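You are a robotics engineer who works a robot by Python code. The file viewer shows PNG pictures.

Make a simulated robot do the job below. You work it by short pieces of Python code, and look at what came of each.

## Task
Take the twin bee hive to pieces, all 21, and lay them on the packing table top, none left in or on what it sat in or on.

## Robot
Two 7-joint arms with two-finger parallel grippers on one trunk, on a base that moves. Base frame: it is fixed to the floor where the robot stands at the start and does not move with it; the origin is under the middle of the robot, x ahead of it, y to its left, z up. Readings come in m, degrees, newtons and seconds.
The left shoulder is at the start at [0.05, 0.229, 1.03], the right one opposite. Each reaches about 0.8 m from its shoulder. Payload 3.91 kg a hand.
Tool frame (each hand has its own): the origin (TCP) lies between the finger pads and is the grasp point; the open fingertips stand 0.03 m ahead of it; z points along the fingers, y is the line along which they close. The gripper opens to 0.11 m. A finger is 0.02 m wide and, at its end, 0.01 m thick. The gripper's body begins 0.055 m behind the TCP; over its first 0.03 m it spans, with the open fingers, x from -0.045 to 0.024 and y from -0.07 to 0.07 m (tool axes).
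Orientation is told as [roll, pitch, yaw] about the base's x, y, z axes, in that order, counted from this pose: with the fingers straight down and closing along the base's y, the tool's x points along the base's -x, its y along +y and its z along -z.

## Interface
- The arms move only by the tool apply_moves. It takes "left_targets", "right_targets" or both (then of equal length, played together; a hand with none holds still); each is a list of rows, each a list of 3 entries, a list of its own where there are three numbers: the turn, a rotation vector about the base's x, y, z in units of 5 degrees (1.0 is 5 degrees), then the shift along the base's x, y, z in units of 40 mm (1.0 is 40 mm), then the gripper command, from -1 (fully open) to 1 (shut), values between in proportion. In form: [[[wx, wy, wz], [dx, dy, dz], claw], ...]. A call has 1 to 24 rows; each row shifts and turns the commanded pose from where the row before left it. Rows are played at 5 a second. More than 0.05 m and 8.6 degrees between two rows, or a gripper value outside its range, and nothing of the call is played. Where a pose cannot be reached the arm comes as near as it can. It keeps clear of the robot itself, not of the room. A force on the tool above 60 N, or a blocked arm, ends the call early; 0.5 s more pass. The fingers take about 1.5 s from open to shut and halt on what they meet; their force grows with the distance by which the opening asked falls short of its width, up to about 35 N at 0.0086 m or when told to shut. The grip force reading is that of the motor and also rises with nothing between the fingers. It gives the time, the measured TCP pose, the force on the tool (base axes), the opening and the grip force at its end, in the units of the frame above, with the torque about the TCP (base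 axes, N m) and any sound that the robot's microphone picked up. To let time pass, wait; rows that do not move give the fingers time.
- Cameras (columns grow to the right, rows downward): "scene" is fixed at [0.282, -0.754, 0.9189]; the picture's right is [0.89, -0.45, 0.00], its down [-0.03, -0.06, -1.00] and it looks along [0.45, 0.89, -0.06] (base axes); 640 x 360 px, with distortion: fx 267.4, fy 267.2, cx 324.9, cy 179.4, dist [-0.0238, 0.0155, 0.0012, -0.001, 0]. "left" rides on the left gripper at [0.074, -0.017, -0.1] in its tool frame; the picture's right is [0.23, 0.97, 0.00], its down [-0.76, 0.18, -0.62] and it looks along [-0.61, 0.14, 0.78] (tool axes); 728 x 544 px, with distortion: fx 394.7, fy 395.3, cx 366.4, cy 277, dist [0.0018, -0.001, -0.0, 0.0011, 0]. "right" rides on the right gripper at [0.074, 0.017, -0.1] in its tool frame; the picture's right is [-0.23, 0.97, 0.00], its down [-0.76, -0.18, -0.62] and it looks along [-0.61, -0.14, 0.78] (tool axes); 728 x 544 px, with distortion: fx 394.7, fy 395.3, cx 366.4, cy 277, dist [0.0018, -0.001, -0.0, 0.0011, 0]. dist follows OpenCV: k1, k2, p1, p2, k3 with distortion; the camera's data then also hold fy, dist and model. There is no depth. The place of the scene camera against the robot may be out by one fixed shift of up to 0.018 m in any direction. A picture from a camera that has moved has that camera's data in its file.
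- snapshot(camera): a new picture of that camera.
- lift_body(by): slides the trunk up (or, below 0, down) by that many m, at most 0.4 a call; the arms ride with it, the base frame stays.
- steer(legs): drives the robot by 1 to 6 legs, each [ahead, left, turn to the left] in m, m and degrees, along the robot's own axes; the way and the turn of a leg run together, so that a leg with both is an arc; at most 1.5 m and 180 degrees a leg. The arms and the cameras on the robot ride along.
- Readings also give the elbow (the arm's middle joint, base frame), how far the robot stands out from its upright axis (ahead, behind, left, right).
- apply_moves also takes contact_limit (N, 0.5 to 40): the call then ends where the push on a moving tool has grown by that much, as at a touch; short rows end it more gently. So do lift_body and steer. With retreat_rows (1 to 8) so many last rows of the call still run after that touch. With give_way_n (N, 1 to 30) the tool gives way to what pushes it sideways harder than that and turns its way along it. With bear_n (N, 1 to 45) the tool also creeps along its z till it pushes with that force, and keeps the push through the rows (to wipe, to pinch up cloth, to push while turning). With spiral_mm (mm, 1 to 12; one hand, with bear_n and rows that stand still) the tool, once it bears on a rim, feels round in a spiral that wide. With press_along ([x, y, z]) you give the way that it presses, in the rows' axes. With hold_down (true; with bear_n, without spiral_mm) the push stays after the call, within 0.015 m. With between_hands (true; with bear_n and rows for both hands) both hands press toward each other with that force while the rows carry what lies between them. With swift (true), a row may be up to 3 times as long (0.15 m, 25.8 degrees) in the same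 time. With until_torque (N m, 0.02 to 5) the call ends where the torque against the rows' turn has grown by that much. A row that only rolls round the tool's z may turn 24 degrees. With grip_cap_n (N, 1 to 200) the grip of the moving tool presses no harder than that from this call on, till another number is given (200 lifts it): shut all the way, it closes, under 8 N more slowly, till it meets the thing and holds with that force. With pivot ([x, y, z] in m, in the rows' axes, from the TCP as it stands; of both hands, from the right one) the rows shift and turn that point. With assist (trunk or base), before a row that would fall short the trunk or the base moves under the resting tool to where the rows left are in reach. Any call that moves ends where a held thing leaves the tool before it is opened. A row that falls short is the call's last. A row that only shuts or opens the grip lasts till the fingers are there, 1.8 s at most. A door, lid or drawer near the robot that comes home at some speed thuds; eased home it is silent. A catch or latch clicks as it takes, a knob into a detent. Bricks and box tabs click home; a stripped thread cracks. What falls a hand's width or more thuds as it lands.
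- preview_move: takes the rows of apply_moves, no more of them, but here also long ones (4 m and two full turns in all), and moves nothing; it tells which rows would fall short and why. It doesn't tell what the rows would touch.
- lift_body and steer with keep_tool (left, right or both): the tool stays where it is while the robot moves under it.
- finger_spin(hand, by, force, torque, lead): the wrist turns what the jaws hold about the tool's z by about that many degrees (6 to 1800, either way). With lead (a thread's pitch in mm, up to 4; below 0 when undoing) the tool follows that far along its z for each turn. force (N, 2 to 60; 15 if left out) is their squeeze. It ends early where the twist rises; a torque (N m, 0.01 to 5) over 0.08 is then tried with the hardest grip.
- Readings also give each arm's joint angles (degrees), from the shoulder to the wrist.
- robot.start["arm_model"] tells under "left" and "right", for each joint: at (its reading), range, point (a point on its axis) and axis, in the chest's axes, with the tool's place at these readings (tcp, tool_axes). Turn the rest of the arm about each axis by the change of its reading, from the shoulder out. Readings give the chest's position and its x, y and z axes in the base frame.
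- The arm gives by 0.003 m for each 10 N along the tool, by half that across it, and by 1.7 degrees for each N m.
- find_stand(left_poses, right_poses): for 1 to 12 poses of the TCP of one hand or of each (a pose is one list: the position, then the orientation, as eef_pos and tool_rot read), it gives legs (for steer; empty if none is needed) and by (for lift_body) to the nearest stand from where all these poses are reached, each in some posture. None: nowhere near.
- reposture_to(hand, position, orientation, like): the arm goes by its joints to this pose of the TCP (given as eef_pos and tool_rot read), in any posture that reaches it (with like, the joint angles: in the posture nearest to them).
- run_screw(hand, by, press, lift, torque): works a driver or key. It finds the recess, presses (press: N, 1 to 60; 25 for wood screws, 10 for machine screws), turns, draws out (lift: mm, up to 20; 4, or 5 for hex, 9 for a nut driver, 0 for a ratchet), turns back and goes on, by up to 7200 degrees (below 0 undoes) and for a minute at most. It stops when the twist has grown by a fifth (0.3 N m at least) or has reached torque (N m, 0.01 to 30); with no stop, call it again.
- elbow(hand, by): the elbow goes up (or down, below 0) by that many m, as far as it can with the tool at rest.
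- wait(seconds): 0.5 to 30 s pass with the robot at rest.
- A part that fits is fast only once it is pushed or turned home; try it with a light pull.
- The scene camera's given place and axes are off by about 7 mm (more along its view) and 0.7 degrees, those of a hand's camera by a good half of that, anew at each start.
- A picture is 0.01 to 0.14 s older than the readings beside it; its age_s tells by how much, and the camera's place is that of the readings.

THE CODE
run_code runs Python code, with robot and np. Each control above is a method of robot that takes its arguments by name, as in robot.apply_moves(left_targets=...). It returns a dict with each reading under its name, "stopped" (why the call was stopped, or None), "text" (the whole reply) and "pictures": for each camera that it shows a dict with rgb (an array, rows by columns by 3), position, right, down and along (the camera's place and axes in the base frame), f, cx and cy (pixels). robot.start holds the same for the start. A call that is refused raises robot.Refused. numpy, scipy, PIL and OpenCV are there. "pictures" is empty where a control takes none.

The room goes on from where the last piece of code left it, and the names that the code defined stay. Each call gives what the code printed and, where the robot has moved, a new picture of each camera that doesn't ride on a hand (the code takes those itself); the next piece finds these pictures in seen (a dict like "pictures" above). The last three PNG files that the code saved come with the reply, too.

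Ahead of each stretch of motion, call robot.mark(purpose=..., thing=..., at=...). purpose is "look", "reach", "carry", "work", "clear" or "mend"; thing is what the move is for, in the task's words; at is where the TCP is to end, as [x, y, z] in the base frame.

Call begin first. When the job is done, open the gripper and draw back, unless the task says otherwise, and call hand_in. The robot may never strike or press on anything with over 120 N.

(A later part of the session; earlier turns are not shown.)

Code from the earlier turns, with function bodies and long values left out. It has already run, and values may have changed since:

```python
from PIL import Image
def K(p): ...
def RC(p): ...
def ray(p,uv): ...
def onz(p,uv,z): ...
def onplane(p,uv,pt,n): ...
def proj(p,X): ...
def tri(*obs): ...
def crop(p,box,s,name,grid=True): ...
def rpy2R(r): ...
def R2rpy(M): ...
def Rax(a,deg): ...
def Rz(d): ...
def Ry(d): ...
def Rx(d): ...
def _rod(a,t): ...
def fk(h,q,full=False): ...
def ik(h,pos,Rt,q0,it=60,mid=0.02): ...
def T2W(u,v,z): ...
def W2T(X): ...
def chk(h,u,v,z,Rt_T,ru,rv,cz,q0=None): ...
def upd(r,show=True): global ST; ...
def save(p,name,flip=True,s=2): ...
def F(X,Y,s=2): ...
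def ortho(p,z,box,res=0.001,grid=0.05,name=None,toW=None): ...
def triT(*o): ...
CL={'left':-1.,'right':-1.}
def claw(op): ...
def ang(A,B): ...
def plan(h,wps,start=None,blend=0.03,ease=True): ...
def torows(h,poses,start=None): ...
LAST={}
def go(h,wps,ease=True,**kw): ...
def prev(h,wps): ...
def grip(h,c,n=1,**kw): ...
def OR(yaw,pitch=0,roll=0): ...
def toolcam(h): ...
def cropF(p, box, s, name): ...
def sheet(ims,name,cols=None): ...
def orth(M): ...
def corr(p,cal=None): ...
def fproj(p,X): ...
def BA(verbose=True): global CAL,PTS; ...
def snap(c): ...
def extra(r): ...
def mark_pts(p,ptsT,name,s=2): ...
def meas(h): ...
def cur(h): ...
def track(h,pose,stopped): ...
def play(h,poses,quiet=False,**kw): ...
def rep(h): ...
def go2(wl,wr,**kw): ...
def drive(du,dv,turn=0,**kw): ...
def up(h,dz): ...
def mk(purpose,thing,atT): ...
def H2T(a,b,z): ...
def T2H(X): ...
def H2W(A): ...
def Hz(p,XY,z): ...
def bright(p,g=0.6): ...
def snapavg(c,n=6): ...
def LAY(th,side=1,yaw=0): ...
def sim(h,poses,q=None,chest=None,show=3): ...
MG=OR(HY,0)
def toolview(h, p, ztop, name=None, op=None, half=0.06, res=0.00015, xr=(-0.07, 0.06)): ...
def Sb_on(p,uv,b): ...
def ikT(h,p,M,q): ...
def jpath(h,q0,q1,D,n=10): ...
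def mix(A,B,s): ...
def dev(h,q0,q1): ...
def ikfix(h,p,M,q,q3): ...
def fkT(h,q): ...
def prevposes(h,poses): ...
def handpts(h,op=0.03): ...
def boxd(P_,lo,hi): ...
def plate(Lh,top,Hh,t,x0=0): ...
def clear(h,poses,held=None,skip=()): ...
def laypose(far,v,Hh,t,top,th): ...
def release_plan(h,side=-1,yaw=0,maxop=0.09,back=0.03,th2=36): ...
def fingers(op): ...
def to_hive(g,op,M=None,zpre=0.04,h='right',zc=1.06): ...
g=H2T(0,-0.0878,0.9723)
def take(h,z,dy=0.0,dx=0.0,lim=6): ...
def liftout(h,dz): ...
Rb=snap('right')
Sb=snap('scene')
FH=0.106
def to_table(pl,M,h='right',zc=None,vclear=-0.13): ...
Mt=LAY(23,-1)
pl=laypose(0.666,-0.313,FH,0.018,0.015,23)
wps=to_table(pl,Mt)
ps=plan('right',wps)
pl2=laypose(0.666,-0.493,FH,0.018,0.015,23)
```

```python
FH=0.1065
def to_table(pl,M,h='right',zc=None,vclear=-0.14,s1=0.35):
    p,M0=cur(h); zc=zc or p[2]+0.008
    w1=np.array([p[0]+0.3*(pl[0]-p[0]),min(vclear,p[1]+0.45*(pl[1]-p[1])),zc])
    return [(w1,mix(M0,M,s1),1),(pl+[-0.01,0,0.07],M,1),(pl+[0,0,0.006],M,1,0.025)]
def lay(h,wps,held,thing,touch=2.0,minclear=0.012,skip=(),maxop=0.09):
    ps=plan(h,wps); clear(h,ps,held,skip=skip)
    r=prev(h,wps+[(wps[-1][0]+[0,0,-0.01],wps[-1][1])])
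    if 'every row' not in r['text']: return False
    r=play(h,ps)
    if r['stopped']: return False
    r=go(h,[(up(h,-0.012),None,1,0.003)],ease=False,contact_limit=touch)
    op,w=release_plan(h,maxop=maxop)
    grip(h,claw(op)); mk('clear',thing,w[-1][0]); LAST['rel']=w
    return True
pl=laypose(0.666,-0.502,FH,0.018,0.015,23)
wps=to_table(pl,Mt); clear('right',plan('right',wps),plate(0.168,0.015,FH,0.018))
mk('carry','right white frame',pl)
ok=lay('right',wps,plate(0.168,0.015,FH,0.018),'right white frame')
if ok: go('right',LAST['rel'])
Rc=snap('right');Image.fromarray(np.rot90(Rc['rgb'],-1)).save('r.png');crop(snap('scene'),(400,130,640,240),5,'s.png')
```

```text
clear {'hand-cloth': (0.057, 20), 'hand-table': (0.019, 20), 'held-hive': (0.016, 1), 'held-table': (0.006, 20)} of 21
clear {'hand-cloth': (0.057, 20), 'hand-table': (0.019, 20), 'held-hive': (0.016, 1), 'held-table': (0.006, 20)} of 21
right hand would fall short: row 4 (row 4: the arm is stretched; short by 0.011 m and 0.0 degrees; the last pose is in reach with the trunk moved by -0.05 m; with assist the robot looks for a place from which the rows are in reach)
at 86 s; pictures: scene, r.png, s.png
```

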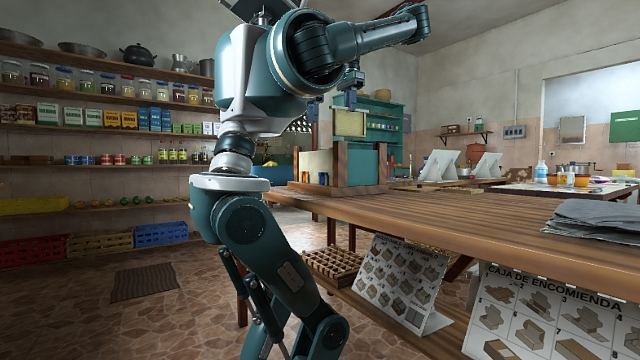

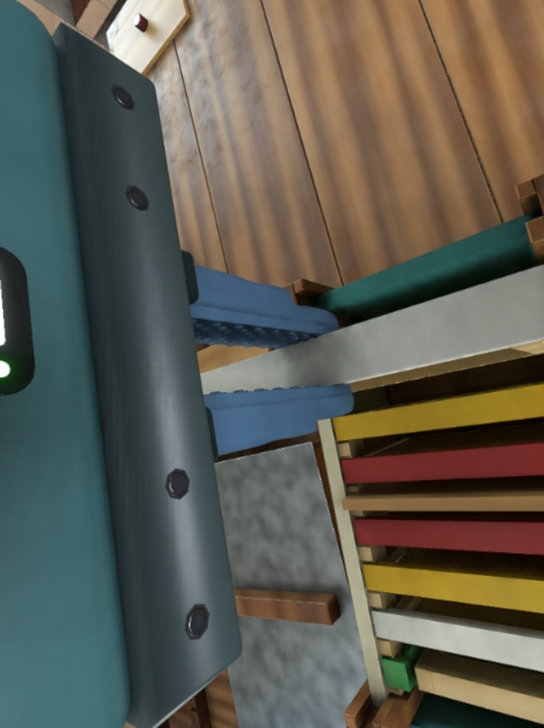

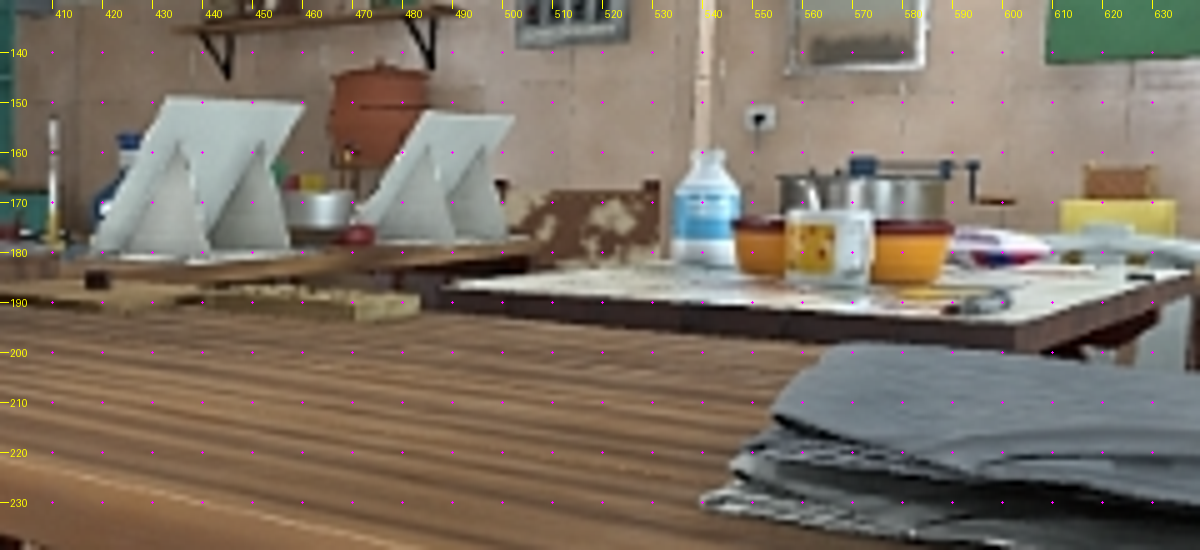

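```python
pl=laypose(0.666,-0.318,FH,0.018,0.015,23)
wps=to_table(pl,Mt,zc=cur('right')[0][2]+0.02,s1=0.3)
mk('carry','right white frame',pl)
ok=lay('right',wps,plate(0.168,0.015,FH,0.018),'right white frame')
if ok: go('right',LAST['rel'])
Rc=snap('right');Image.fromarray(np.rot90(Rc['rgb'],-1)).save('r.png');crop(snap('scene'),(400,130,640,240),5,'s.png')
```

```text
clear {'hand-table': (0.019, 19), 'held-hive': (0.019, 1), 'held-table': (0.006, 19)} of 20
every row is in reach
right T [ 0.5572 -0.3182  0.8618] rpy [-66.7   0.   90.1] F [ 0.2 -0.6 -1. ] Tq [-0.    0.05 -0.03] open 0.0171 grip 34.9 q [  71   44 -100   63   -8  -19   14] elb [ 0.13 -0.39  1.07] cz 1.1531
STOPPED stopped in row 4 (right hand): the force on the tool changed by as much as was asked; the 
right T [ 0.5593 -0.3179  0.8545] rpy [-67.1  -0.   90. ] F [-0.4  0.7  0. ] Tq [ 0.03 -0.02 -0.05] open 0.0171 grip 34.7 q [ 69  43 -97  62 -10 -19  15] elb [ 0.13 -0.39  1.06] cz 1.1531
right T [ 0.5592 -0.3181  0.8541] rpy [-66.6  -0.2  89.9] F [ 0.6 -0.4 -0.4] Tq [-0.01  0.    0.01] open 0.0633 grip 0.5 q [ 69  43 -98  62  -9 -18  15] elb [ 0.12 -0.39  1.06] cz 1.1531
right T [ 0.5395 -0.3183  0.8573] rpy [-54.1  -0.2  89.8] F [0.2 0.1 0. ] Tq [-0.05  0.03  0.  ] open 0.0633 grip 0.1 q [  88   42 -126   67   26  -17    1] elb [ 0.14 -0.39  1.13] cz 1.1531
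at 95 s; pictures: scene, r.png, s.png
```

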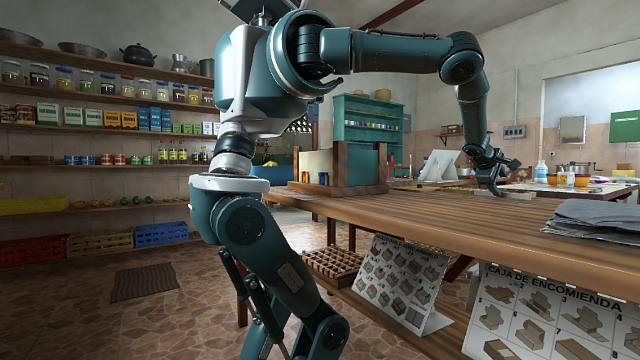

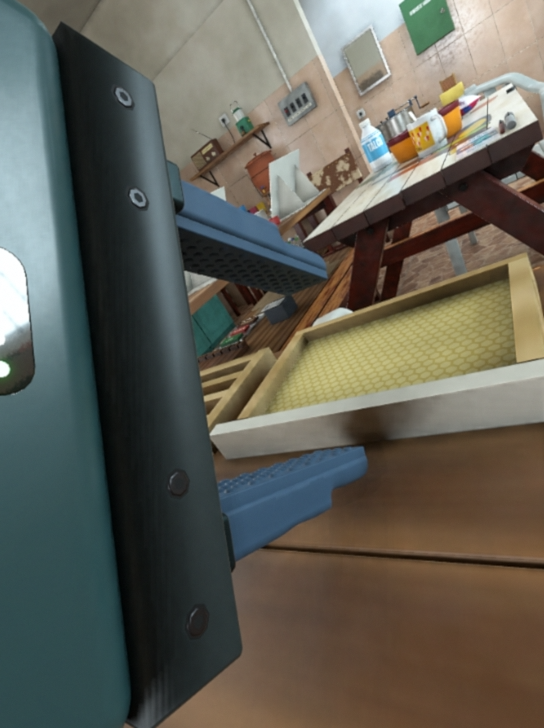

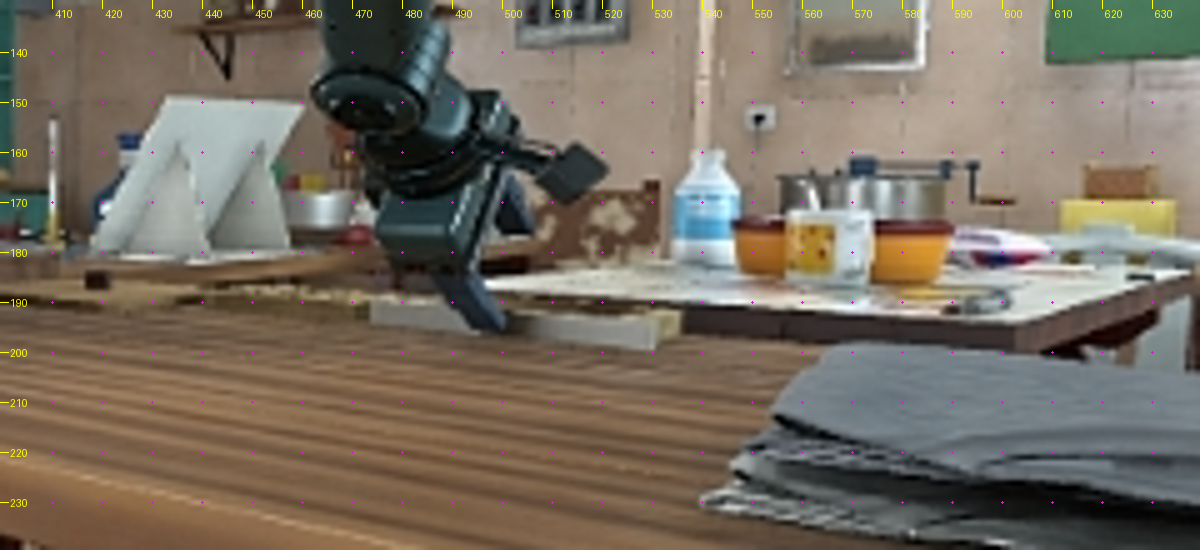

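```python
def fetch(g,op,thing,ztop,M=None,zc=1.06):
    wps=to_hive(g,op,M=M,zc=zc); ps=plan('right',wps); clear('right',ps[:-3],fingers(0.03)); r=prev('right',wps+[(g,wps[-1][1])])
    if 'every row' not in r['text']: return None
    mk('reach',thing,g); play('right',ps)
    p=snap('right'); toolview('right',p,ztop,'o.png'); return p
Rb=fetch(H2T(0.02,-0.0548,0.9718),0.023,'right yellow frame',0.9563)
```

```text
clear {'hand-table': (0.042, 0), 'held-hive': (0.027, 11), 'held-table': (0.028, 0)} of 15
every row is in reach
right T [0.2493 0.0895 1.013 ] rpy [ 0.3 -0.5 -4. ] F [-0.6 -0.8  0.3] Tq [-0.01 -0.01 -0.01] open 0.0228 grip 0.1 q [105   6 -97  93 104 -84  89] elb [ 0.21 -0.21  1.23] cz 1.1507
at 99 s; pictures: scene, o.png
```

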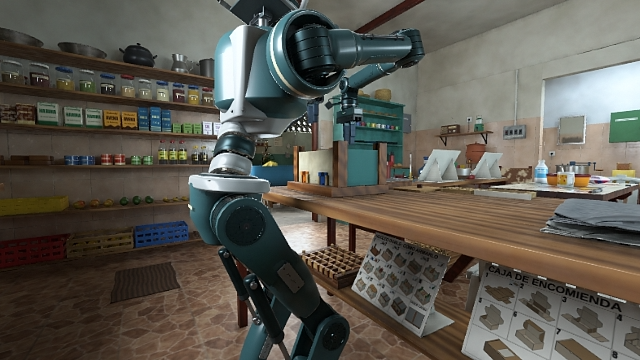

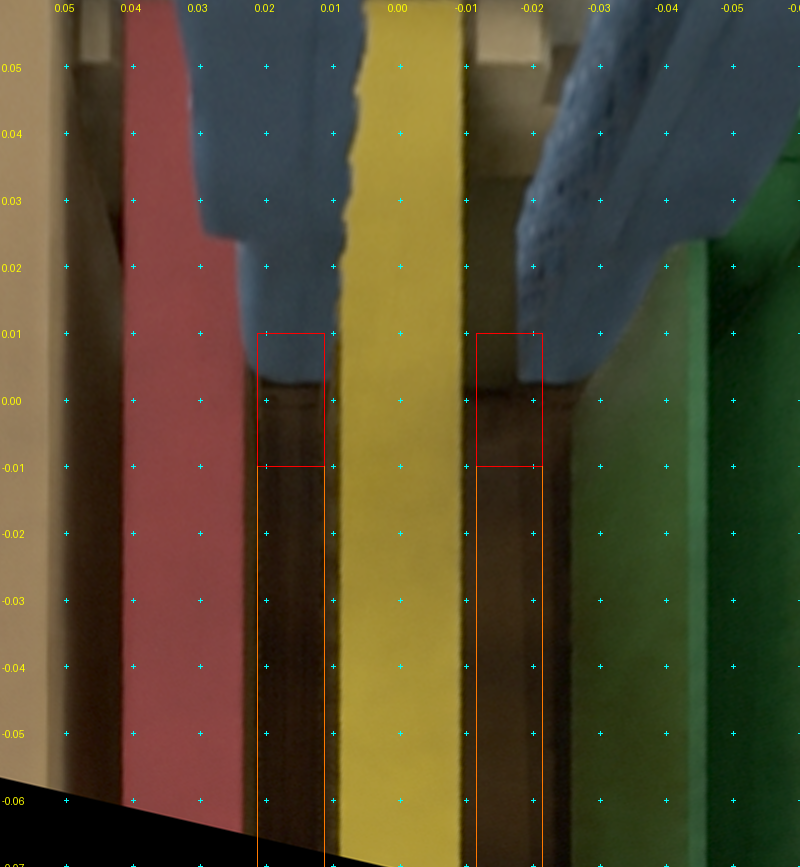

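```python
if take('right',0.9718,-0.0004):
    pl=laypose(0.666,-0.481,FH,0.018,0.0145,23)
    mk('carry','right yellow frame',pl)
    go('right',liftout('right',0.158))
Sb=snap('scene');crop(Sb,(310,80,410,160),10,'s.png')
wps=to_table(pl,Mt,zc=cur('right')[0][2]+0.02,s1=0.3)
clear('right',plan('right',wps),plate(0.168,0.015,FH,0.018,0.02))
back=[(pl+[0,0,-0.004],Mt),(pl+[-0.02,0,0.002],LAY(36,-1)),(pl+[-0.04,0,0.05],mix(LAY(36,-1),MG,0.1)),((0.38,-0.2,1.04),mix(LAY(36,-1),MG,0.6)),(H2T(0,-0.022,1.06),MG),((0.33,-0.14,1.1),mix(MG,Mt,0.3)),((0.44,-0.16,0.87),Mt)]
prev('right',wps+back)
sim('right',plan('right',wps+back[:5]))
```

```text
right T [0.2518 0.0888 0.9703] rpy [ 0.3 -0.5 -4. ] F [-0.6  1.   0.2] Tq [-0.02  0.   -0.05] open 0.0177 grip 34.9 q [ 101    6 -100   94  100  -80   90] elb [ 0.21 -0.21  1.21] cz 1.1507
right T [0.2485 0.0883 1.1289] rpy [ 0.4 -0.4 -3.9] F [ 0.4  0.  -1.8] Tq [-0.04 -0.04 -0.01] open 0.0177 grip 35.0 q [115   5 -89  86 114 -95  85] elb [ 0.18 -0.2   1.28] cz 1.1531
clear {'hand-table': (0.019, 20), 'held-hive': (0.018, 2), 'held-table': (0.006, 20)} of 21
right hand would fall short: row 7, 8, 9, 10 (row 7: joint 6, 7 at its end (1 is at the shoulder); short by 0.042 m and 7.0 degrees; another posture of the arm reaches the last pose; with assist the robot looks for a place from which the rows are in reach)
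0 [0.255 0.075 1.13 ] [115.   7. -89.  87. 114. -96.  83.] dq 2.0 0.0 elb [ 0.18 -0.21  1.29]
3 [ 0.296 -0.039  1.139] [ 117.   22.  -92.   96.  106. -100.   64.] dq 7.0 0.0 elb [ 0.16 -0.3   1.29]
6 [ 0.339 -0.155  1.146] [119.  38. -97. 101.  93. -99.  39.] dq 9.0 0.0 elb [ 0.13 -0.37  1.28]
9 [ 0.396 -0.249  1.092] [ 114.   51. -104.  105.   71.  -84.   16.] dq 8.0 0.0 elb [ 0.1  -0.42  1.23]
12 [ 0.455 -0.339  1.028] [ 105.   61. -109.   99.   51.  -58.   -4.] dq 10.0 0.0 elb [ 0.07 -0.46  1.19]
15 [ 0.514 -0.429  0.964] [  92.   61. -111.   76.   39.  -21.  -19.] dq 13.0 0.0 elb [ 0.07 -0.46  1.15]
18 [ 0.553 -0.481  0.896] [  77.   49. -111.   42.   37.   10.  -23.] dq 8.0 0.0 elb [ 0.11 -0.42  1.1 ]
21 [ 0.541 -0.481  0.862] [  85.   43. -136.   40.   31.   12.    2.] dq 18.0 0.0 elb [ 0.13 -0.4   1.12]
24 [ 0.494 -0.432  0.931] [ 110.   51. -144.   74. -105.   20.  152.] dq 32.0 0.0 elb [ 0.1  -0.43  1.21]
27 [ 0.443 -0.329  0.979] [  88.   59.  -91.   94. -123.   68.  170.] dq 38.0 0.0 elb [ 0.08 -0.45  1.15]
30 [ 0.392 -0.225  1.028] [  54.   32.  -31.  101. -147.  113.  170.] dq 8.0 0.0158 elb [ 0.13 -0.35  1.01]
31 [ 0.375 -0.189  1.039] [  51.   26.  -27.  102. -151.  113.  170.] dq 6.0 0.0427 elb [ 0.13 -0.32  0.99]
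32 [ 0.358 -0.152  1.043] [  45.   16.  -22.  104. -162.  113.  170.] dq 11.0 0.0641 elb [ 0.13 -0.27  0.95]
33 [ 0.341 -0.114  1.045] [  43.   11.  -20.  105. -162.  113.  170.] dq 5.0 0.0802 elb [ 0.13 -0.25  0.94]
34 [ 0.323 -0.076  1.048] [  41.    6.  -18.  105. -162.  113.  170.] dq 5.0 0.0946 elb [ 0.12 -0.22  0.93]
35 [ 0.306 -0.038  1.05 ] [  39.    1.  -16.  106. -162.  113.  170.] dq 5.0 0.1069 elb [ 0.11 -0.19  0.92]
36 [ 0.288 -0.     1.052] [  36.   -5.  -14.  106. -162.  113.  170.] dq 6.0 0.1169 elb [ 0.1  -0.16  0.92]
37 [0.271 0.038 1.055] [  33.  -11.  -12.  106. -162.  113.  170.] dq 6.0 0.1246 elb [ 0.09 -0.13  0.91]
38 [0.254 0.076 1.057] [  29.  -17.  -11.  107. -162.  113.  170.] dq 6.0 0.1302 elb [ 0.07 -0.1   0.91]
39 [0.238 0.11  1.059] [  26.  -21.  -10.  108. -162.  113.  170.] dq 4.0 0.138 elb [ 0.05 -0.08  0.9 ]
40 [0.232 0.123 1.06 ] [  25.  -21.  -11.  109. -162.  113.  170.] dq 1.0 0.146 elb [ 0.04 -0.08  0.9 ]
at 104 s; pictures: scene, s.png
```

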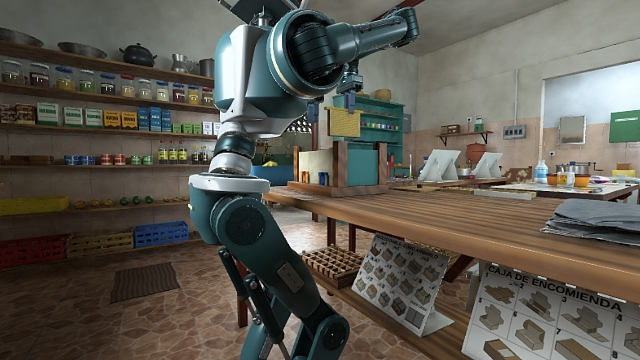

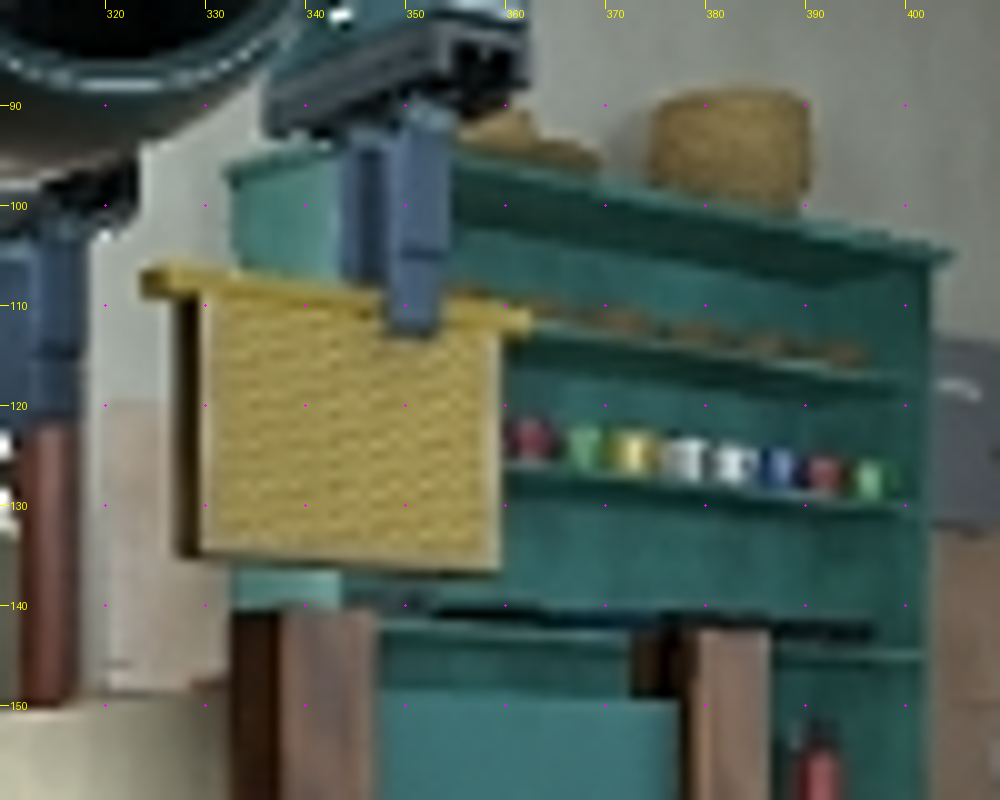

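```python
for th2,via in [(30,((0.49,-0.36,0.97),LAY(32,-1))),(30,((0.47,-0.33,0.98),LAY(38,-1))),(36,((0.47,-0.33,0.96),LAY(36,-1))),(26,((0.49,-0.36,0.97),LAY(28,-1)))]:
    back=[(pl+[0,0,-0.004],Mt),(pl+[-0.025,0,0.0],LAY(th2,-1)),(pl+[-0.035,0.01,0.04],LAY(th2,-1)),via,((0.36,-0.15,1.05),mix(LAY(36,-1),MG,0.6)),(H2T(0,-0.022,1.06),MG),((0.33,-0.14,1.1),mix(MG,Mt,0.3)),((0.44,-0.16,0.87),Mt)]
    prev('right',wps+back)
```

```text
every row is in reach
every row is in reach
right hand would fall short: row 7, 8, 9, 10, 11 (row 7: joint 3 at its end (1 is at the shoulder); short by 0.131 m and 0.0 degrees; another posture of the arm reaches the last pose; with assist the robot looks for a place from which the rows are in reach)
every row is in reach
at 104 s; pictures: scene
```

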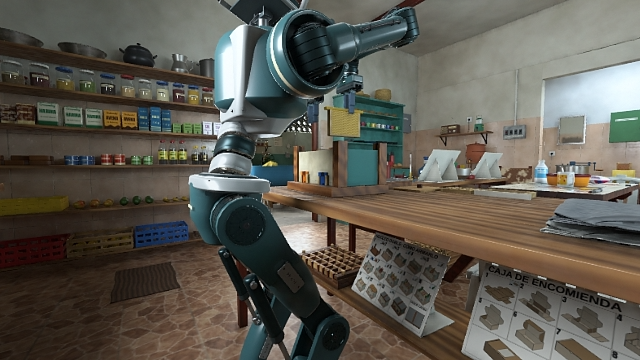

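```python
ok=lay('right',wps,plate(0.168,0.015,FH,0.018,0.02),'right yellow frame')
if ok:
    op,w=release_plan('right',th2=28); go('right',w)
Rc=snap('right');Image.fromarray(np.rot90(Rc['rgb'],-1)).save('r.png');crop(snap('scene'),(400,130,640,240),5,'s.png')
```

```text
clear {'hand-table': (0.019, 20), 'held-hive': (0.018, 2), 'held-table': (0.006, 20)} of 21
every row is in reach
right T [ 0.5575 -0.4803  0.8644] rpy [-66.5  -0.1  89.9] F [ 0.4 -0.4 -1.4] Tq [0.05 0.13 0.04] open 0.0177 grip 35.6 q [  72   43 -111   31   38   14  -22] elb [ 0.13 -0.39  1.07] cz 1.1536
STOPPED stopped in row 4 (right hand): the force on the tool changed by as much as was asked; the 
right T [ 0.558  -0.482   0.8527] rpy [-67.3   0.   90. ] F [ 0.   0.  -0.3] Tq [ 0.03 -0.05  0.05] open 0.0177 grip 34.8 q [  70   40 -110   26   38   17  -22] elb [ 0.13 -0.38  1.06] cz 1.1536
right T [ 0.558  -0.4821  0.8522] rpy [-67.1  -0.2  90. ] F [-0.3 -0.9 -0.8] Tq [-0.01  0.02 -0.01] open 0.0592 grip 0.6 q [  70   40 -110   25   38   18  -21] elb [ 0.13 -0.38  1.06] cz 1.1536
right T [ 0.5331 -0.4829  0.8558] rpy [-61.5   0.1  89.8] F [-0.2  0.6  0.4] Tq [-0.02 -0.01 -0.03] open 0.059 grip 0.1 q [  76   49 -116   43   35    9  -18] elb [ 0.11 -0.41  1.09] cz 1.1536
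at 112 s; pictures: scene, r.png, s.png
```

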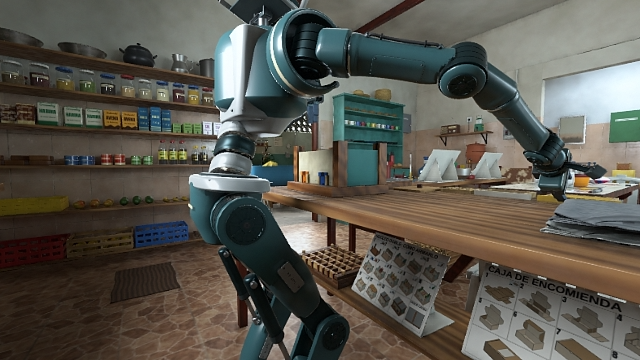

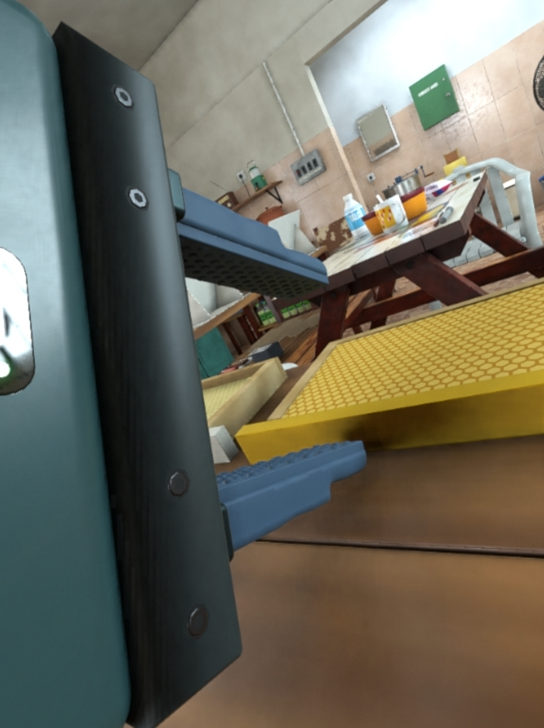

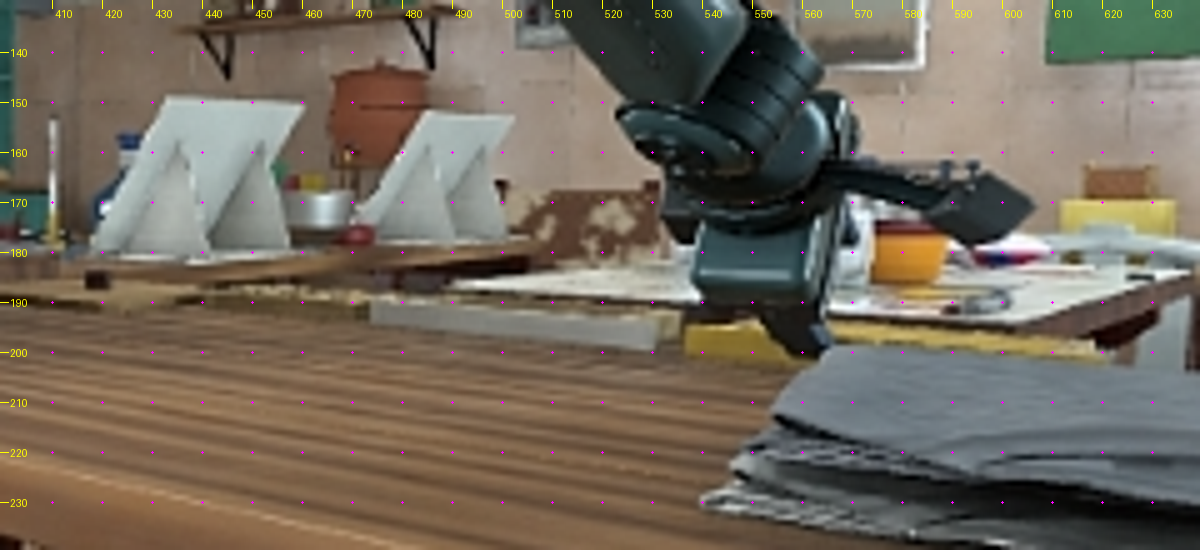

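```python
pr,Mr0=cur('right')
wr=[(pr+[-0.012,0.01,0.045],LAY(28,-1),CL['right'],0.03),((0.49,-0.36,0.97),LAY(30,-1),claw(0.04))]
prev('right',wr+[((0.36,-0.15,1.05),mix(LAY(30,-1),MG,0.6)),(H2T(0,0,1.06),MG),((0.33,-0.14,1.1),mix(MG,Mt,0.3)),((0.44,-0.16,0.87),Mt)])
g=H2T(0,-0.110,0.948)
wl=[(g+[0,0.02,0.10],MG,claw(0.014)),(g+[0,0,0.055],MG,claw(0.012),0.03)]
prev('left',wl+[(g,MG),(g+[0,0,0.15],MG),((0.32,0.441,1.1),OR(0)),((0.32,0.441,0.895),OR(0))])
```

```text
every row is in reach
every row is in reach
at 112 s; pictures: scene
```

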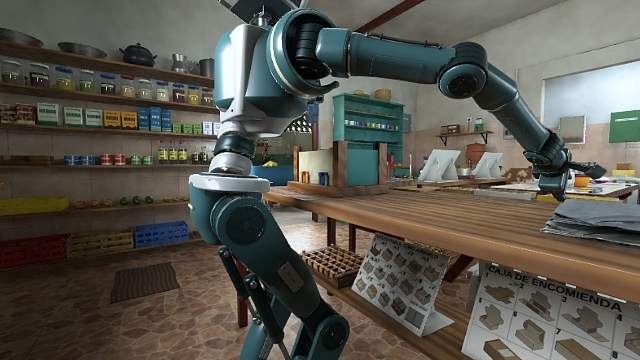

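```python
mk('reach','right feeder',g)
go2(wl,wr)
Lb=snap('left');toolview('left',Lb,0.933,'o.png');save(Lb,'l.png')
```

```text
left T [0.2252 0.0361 1.0034] rpy [ 0.   0.  -4.2] F [ 0.4 -0.1  0.3] Tq [ 0.   -0.04  0.02] open 0.0118 grip 0.1 q [ 118   14 -112  108  -67   69  -99] elb [0.18 0.32 1.29] cz 1.1548
right T [ 0.4913 -0.3574  0.9685] rpy [-59.9   0.   89.8] F [-0.8  0.4  0.1] Tq [ 0.02 -0.04  0.01] open 0.0404 grip 0.0 q [  95   62 -113   89   33  -26  -20] elb [ 0.06 -0.46  1.16] cz 1.1548
at 115 s; pictures: scene, o.png, l.png
```

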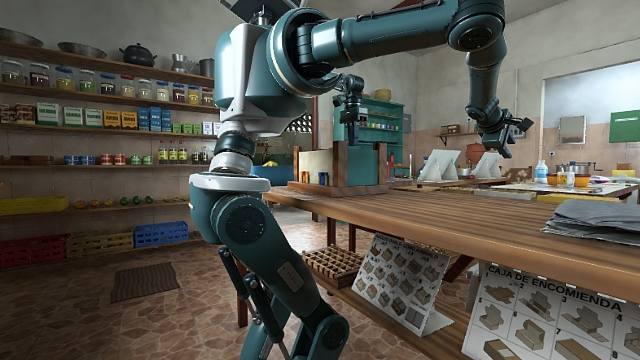

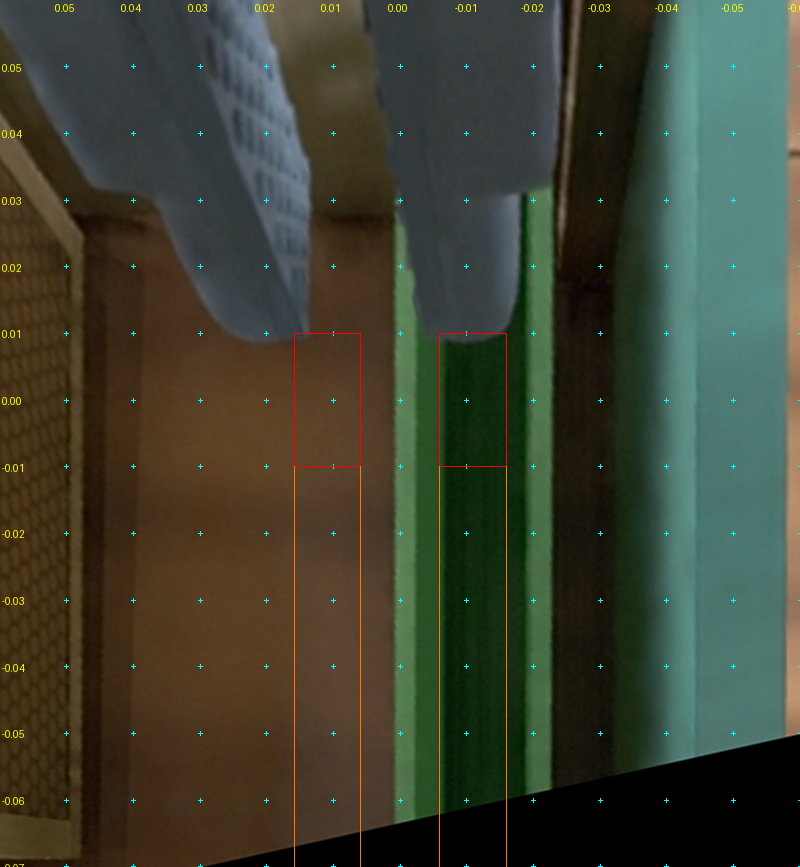

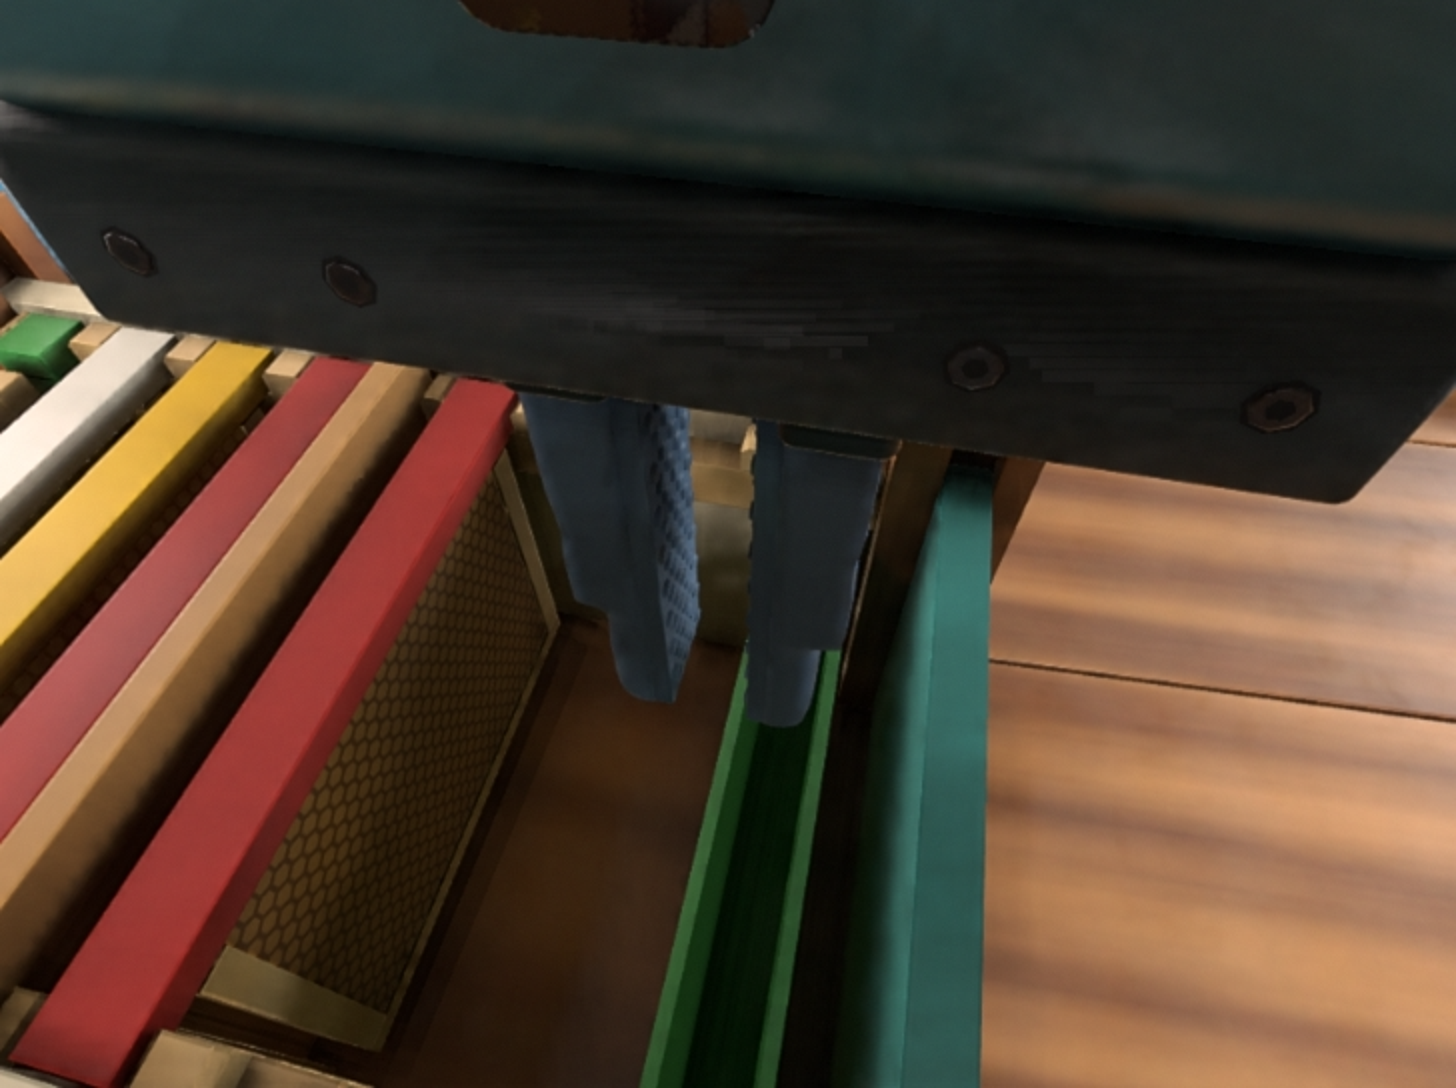

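```python
if take('left',0.948,-0.0003):
    mk('carry','right feeder',(0.32,0.441,0.90))
    go('left',liftout('left',0.158))
Sb=snap('scene');crop(Sb,(310,80,410,160),12,'s.png');Lb=snap('left');save(Lb,'l.png',s=1.5)
```

```text
left T [0.2252 0.0356 0.9474] rpy [-0.   0.1 -4.2] F [1.4 0.7 0.3] Tq [-0.01 -0.01  0.03] open 0.0022 grip 34.9 q [ 113   11 -117  108  -73   63  -97] elb [0.19 0.31 1.27] cz 1.1544
left T [0.2252 0.0356 1.1075] rpy [-0.   0.1 -4.2] F [ 0.1 -0.5 -0.1] Tq [0.01 0.03 0.  ] open 0.0022 grip 35.2 q [ 126   16 -103  102  -56   82 -104] elb [0.15 0.33 1.33] cz 1.1544
at 120 s; pictures: scene, s.png, l.png
```

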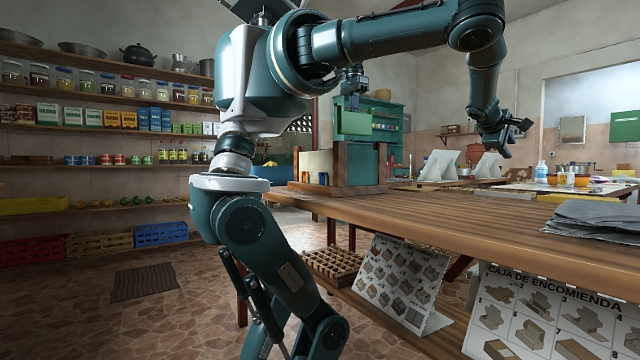

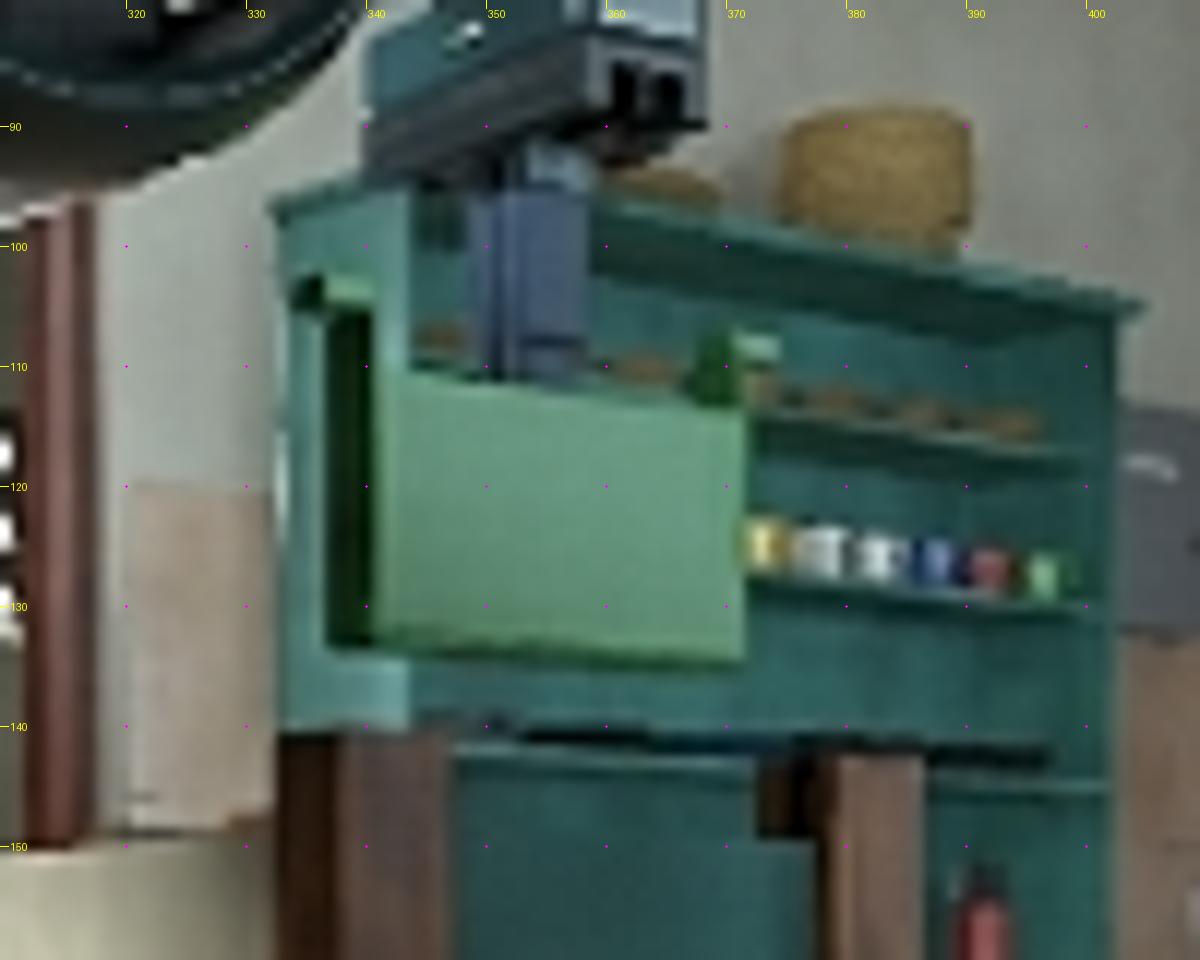

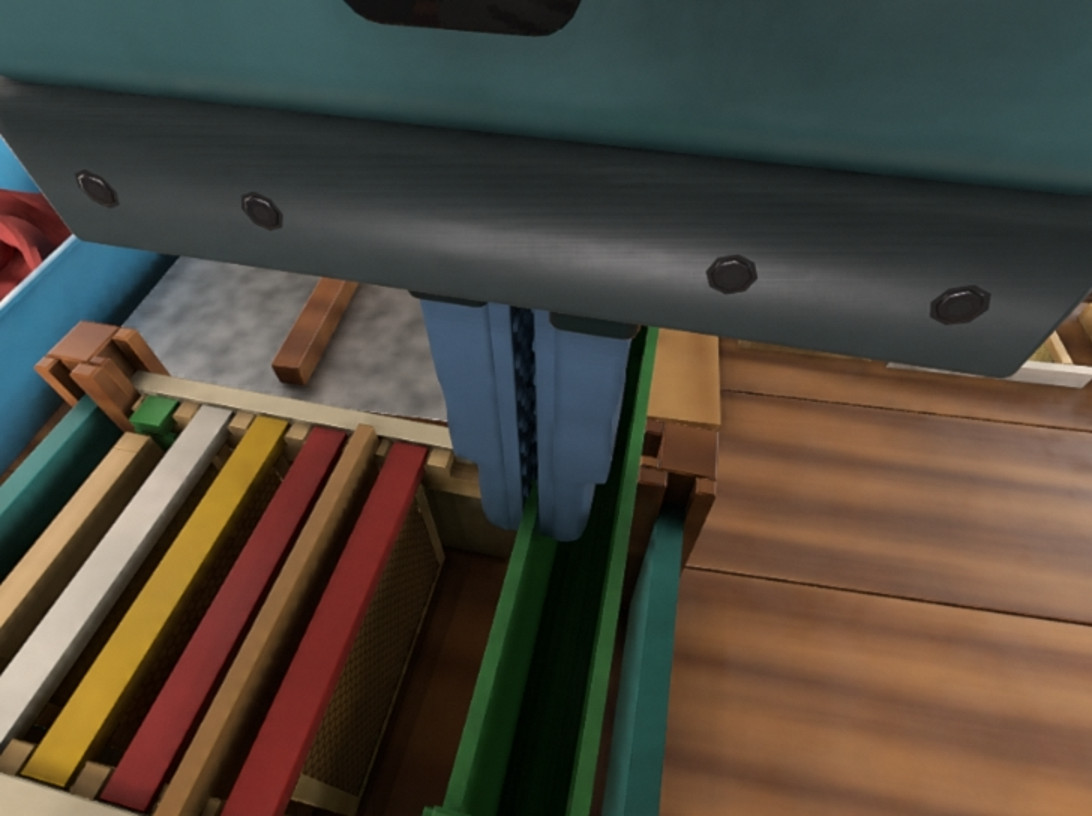

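```python
for uv in [(340.5,132.6),(371.4,134.6),(371.4,113.7),(374.5,107.5)]: print(Sb_on(Sb,uv,-0.133))
M00=OR(0)
wl=[((0.28,0.36,1.115),M00,1),((0.318,0.438,1.09),M00,1),((0.32,0.438,0.912),M00,1,0.035)]
gd=H2T(0,0.0005,0.9873)
wr=[((0.36,-0.15,1.06),mix(LAY(30,-1),MG,0.6),claw(0.02)),(gd+[0.01,-0.03,0.085],MG,claw(0.016)),(gd+[0,0,0.035],MG,claw(0.016),0.03)]
clear('left',plan('left',wl),plate(0.168,-0.008,0.102,0.024)+[0,-0.0105,0]); clear('right',plan('right',wr)[:-3],fingers(0.03))
prev('left',wl)
mk('carry','right feeder',(0.32,0.438,0.895))
go2(wl,wr)
go('left',[(up('left',-0.025),None,1,0.004)],ease=False,contact_limit=2.5)
Lb=snap('left');save(Lb,'l.png',s=1.5);Rb=snap('right');toolview('right',Rb,0.9667,'o.png')
```

```text
[-0.0638 -0.133   1.0196]
[ 0.0765 -0.133   1.0207]
[ 0.0757 -0.133   1.0971]
[ 0.0907 -0.133   1.1214]
clear {'hand-hive': (0.056, 15), 'hand-bin': (0.052, 16), 'held-hive': (0.026, 0), 'held-bin': (0.032, 13), 'held-table': (0.016, 16), 'held-roof': (0.014, 16)} of 17
clear {'held-hive': (0.042, 11)} of 16
every row is in reach
left T [0.3206 0.4387 0.9118] rpy [-0.1  0.  -0.1] F [ 0.  -1.1 -0.4] Tq [ 0.   -0.03  0.01] open 0.0022 grip 34.7 q [ 106   66 -121   93  -84   73 -156] elb [0.05 0.54 1.18] cz 1.1555
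right T [0.2345 0.1456 1.0216] rpy [ 0.1 -0.2 -3.9] F [-0.2 -0.3 -0.4] Tq [-0.    0.04 -0.01] open 0.0158 grip 0.1 q [ 99  -4 -90  86  99 -90  93] elb [ 0.21 -0.15  1.2 ] cz 1.1555
STOPPED stopped in row 7 (left hand): the force on the tool changed by as much as was asked; the c
left T [0.3198 0.4379 0.8947] rpy [-0.1  0.1 -0.1] F [-0.8  0.4  0.3] Tq [0.04 0.03 0.02] open 0.0022 grip 34.7 q [ 104   66 -121   92  -85   71 -155] elb [0.06 0.54 1.18] cz 1.1555
at 126 s; pictures: scene, l.png, o.png
```

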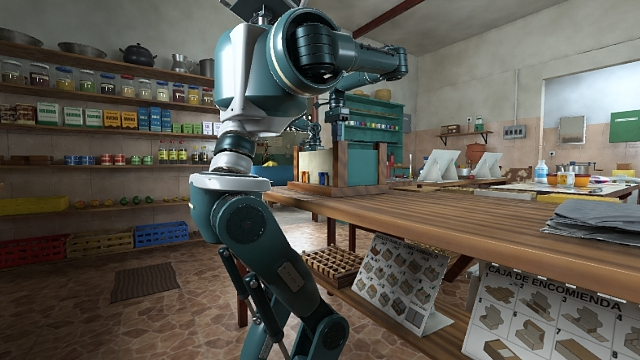

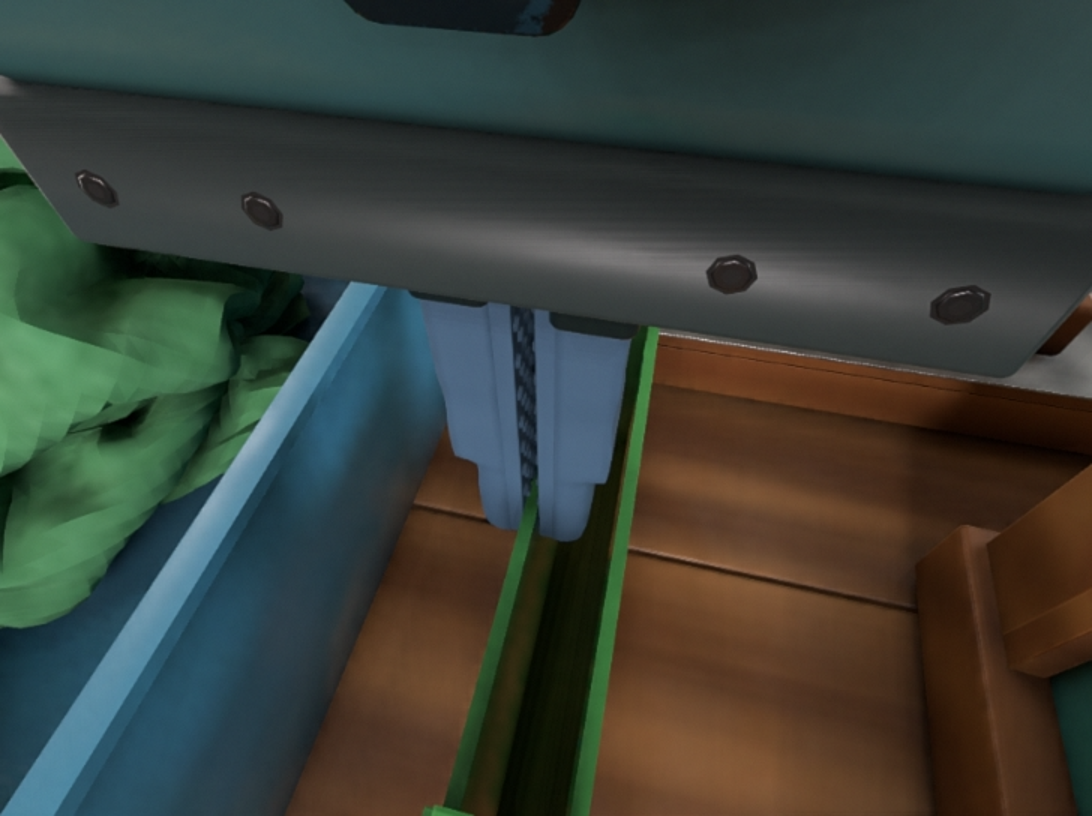

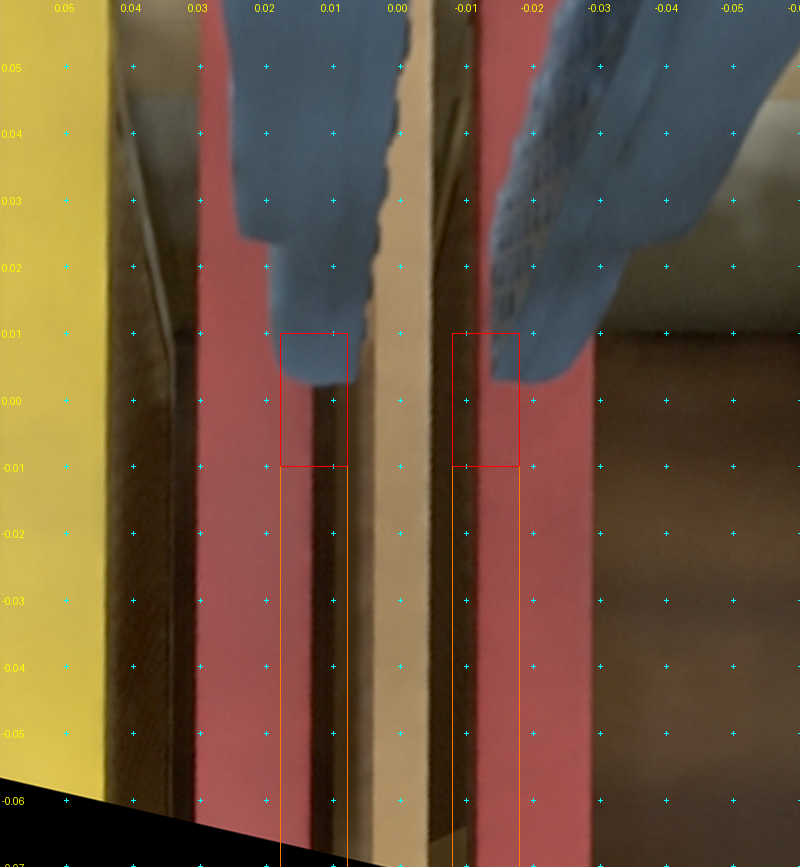

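```python
mk('clear','right feeder',(0.25,0.47,1.09))
grip('left',claw(0.0105))
go('left',[(up('left',0.035),None,None,0.012),(up('left',0.09),None,None,0.035),((0.25,0.47,1.09),MG,claw(0.012))])
Lb=snap('left');save(Lb,'l.png',s=1.5)
mk('reach','divider',gd)
if take('right',0.9875,-0.0002,lim=4):
    mk('carry','divider',(0.41,-0.176,0.86))
    go('right',[(up('right',0.015),None,1,0.008),(up('right',0.125),None,1,0.022),(up('right',0.178),None,1,0.035)])
Sb=snap('scene');crop(Sb,(310,70,410,160),11,'s.png');Rb=snap('right');save(Rb,'r.png',s=1.5)
```

```text
left T [0.3213 0.4363 0.8952] rpy [-0.1  0.1 -0.1] F [-0.1  0.8  0. ] Tq [-0.02  0.    0.  ] open 0.0101 grip 0.1 q [ 104   66 -121   92  -85   71 -155] elb [0.05 0.54 1.18] cz 1.1555
left T [0.2516 0.4686 1.0923] rpy [ 0.  -0.4 -3.7] F [0.1 0.6 0.5] Tq [0.03 0.   0.02] open 0.0111 grip 0.1 q [ 129   79 -111  102  -80  105 -160] elb [-0.02  0.57  1.2 ] cz 1.1538
right T [0.2348 0.1465 0.9871] rpy [ 0.  -0.2 -3.9] F [-0.1 -2.9  2.7] Tq [-0.07 -0.01 -0.05] open 0.0072 grip 35.4 q [ 96  -4 -92  86  96 -88  93] elb [ 0.21 -0.15  1.18] cz 1.1539
right T [0.2342 0.1481 1.1658] rpy [ 0.1 -0.1 -3.9] F [ 0.5  0.6 -1. ] Tq [0.   0.03 0.02] open 0.0073 grip 34.9 q [ 113   -7  -79   74  110 -103   88] elb [ 0.18 -0.14  1.28] cz 1.1558
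at 134 s; pictures: scene, l.png, s.png, r.png
```

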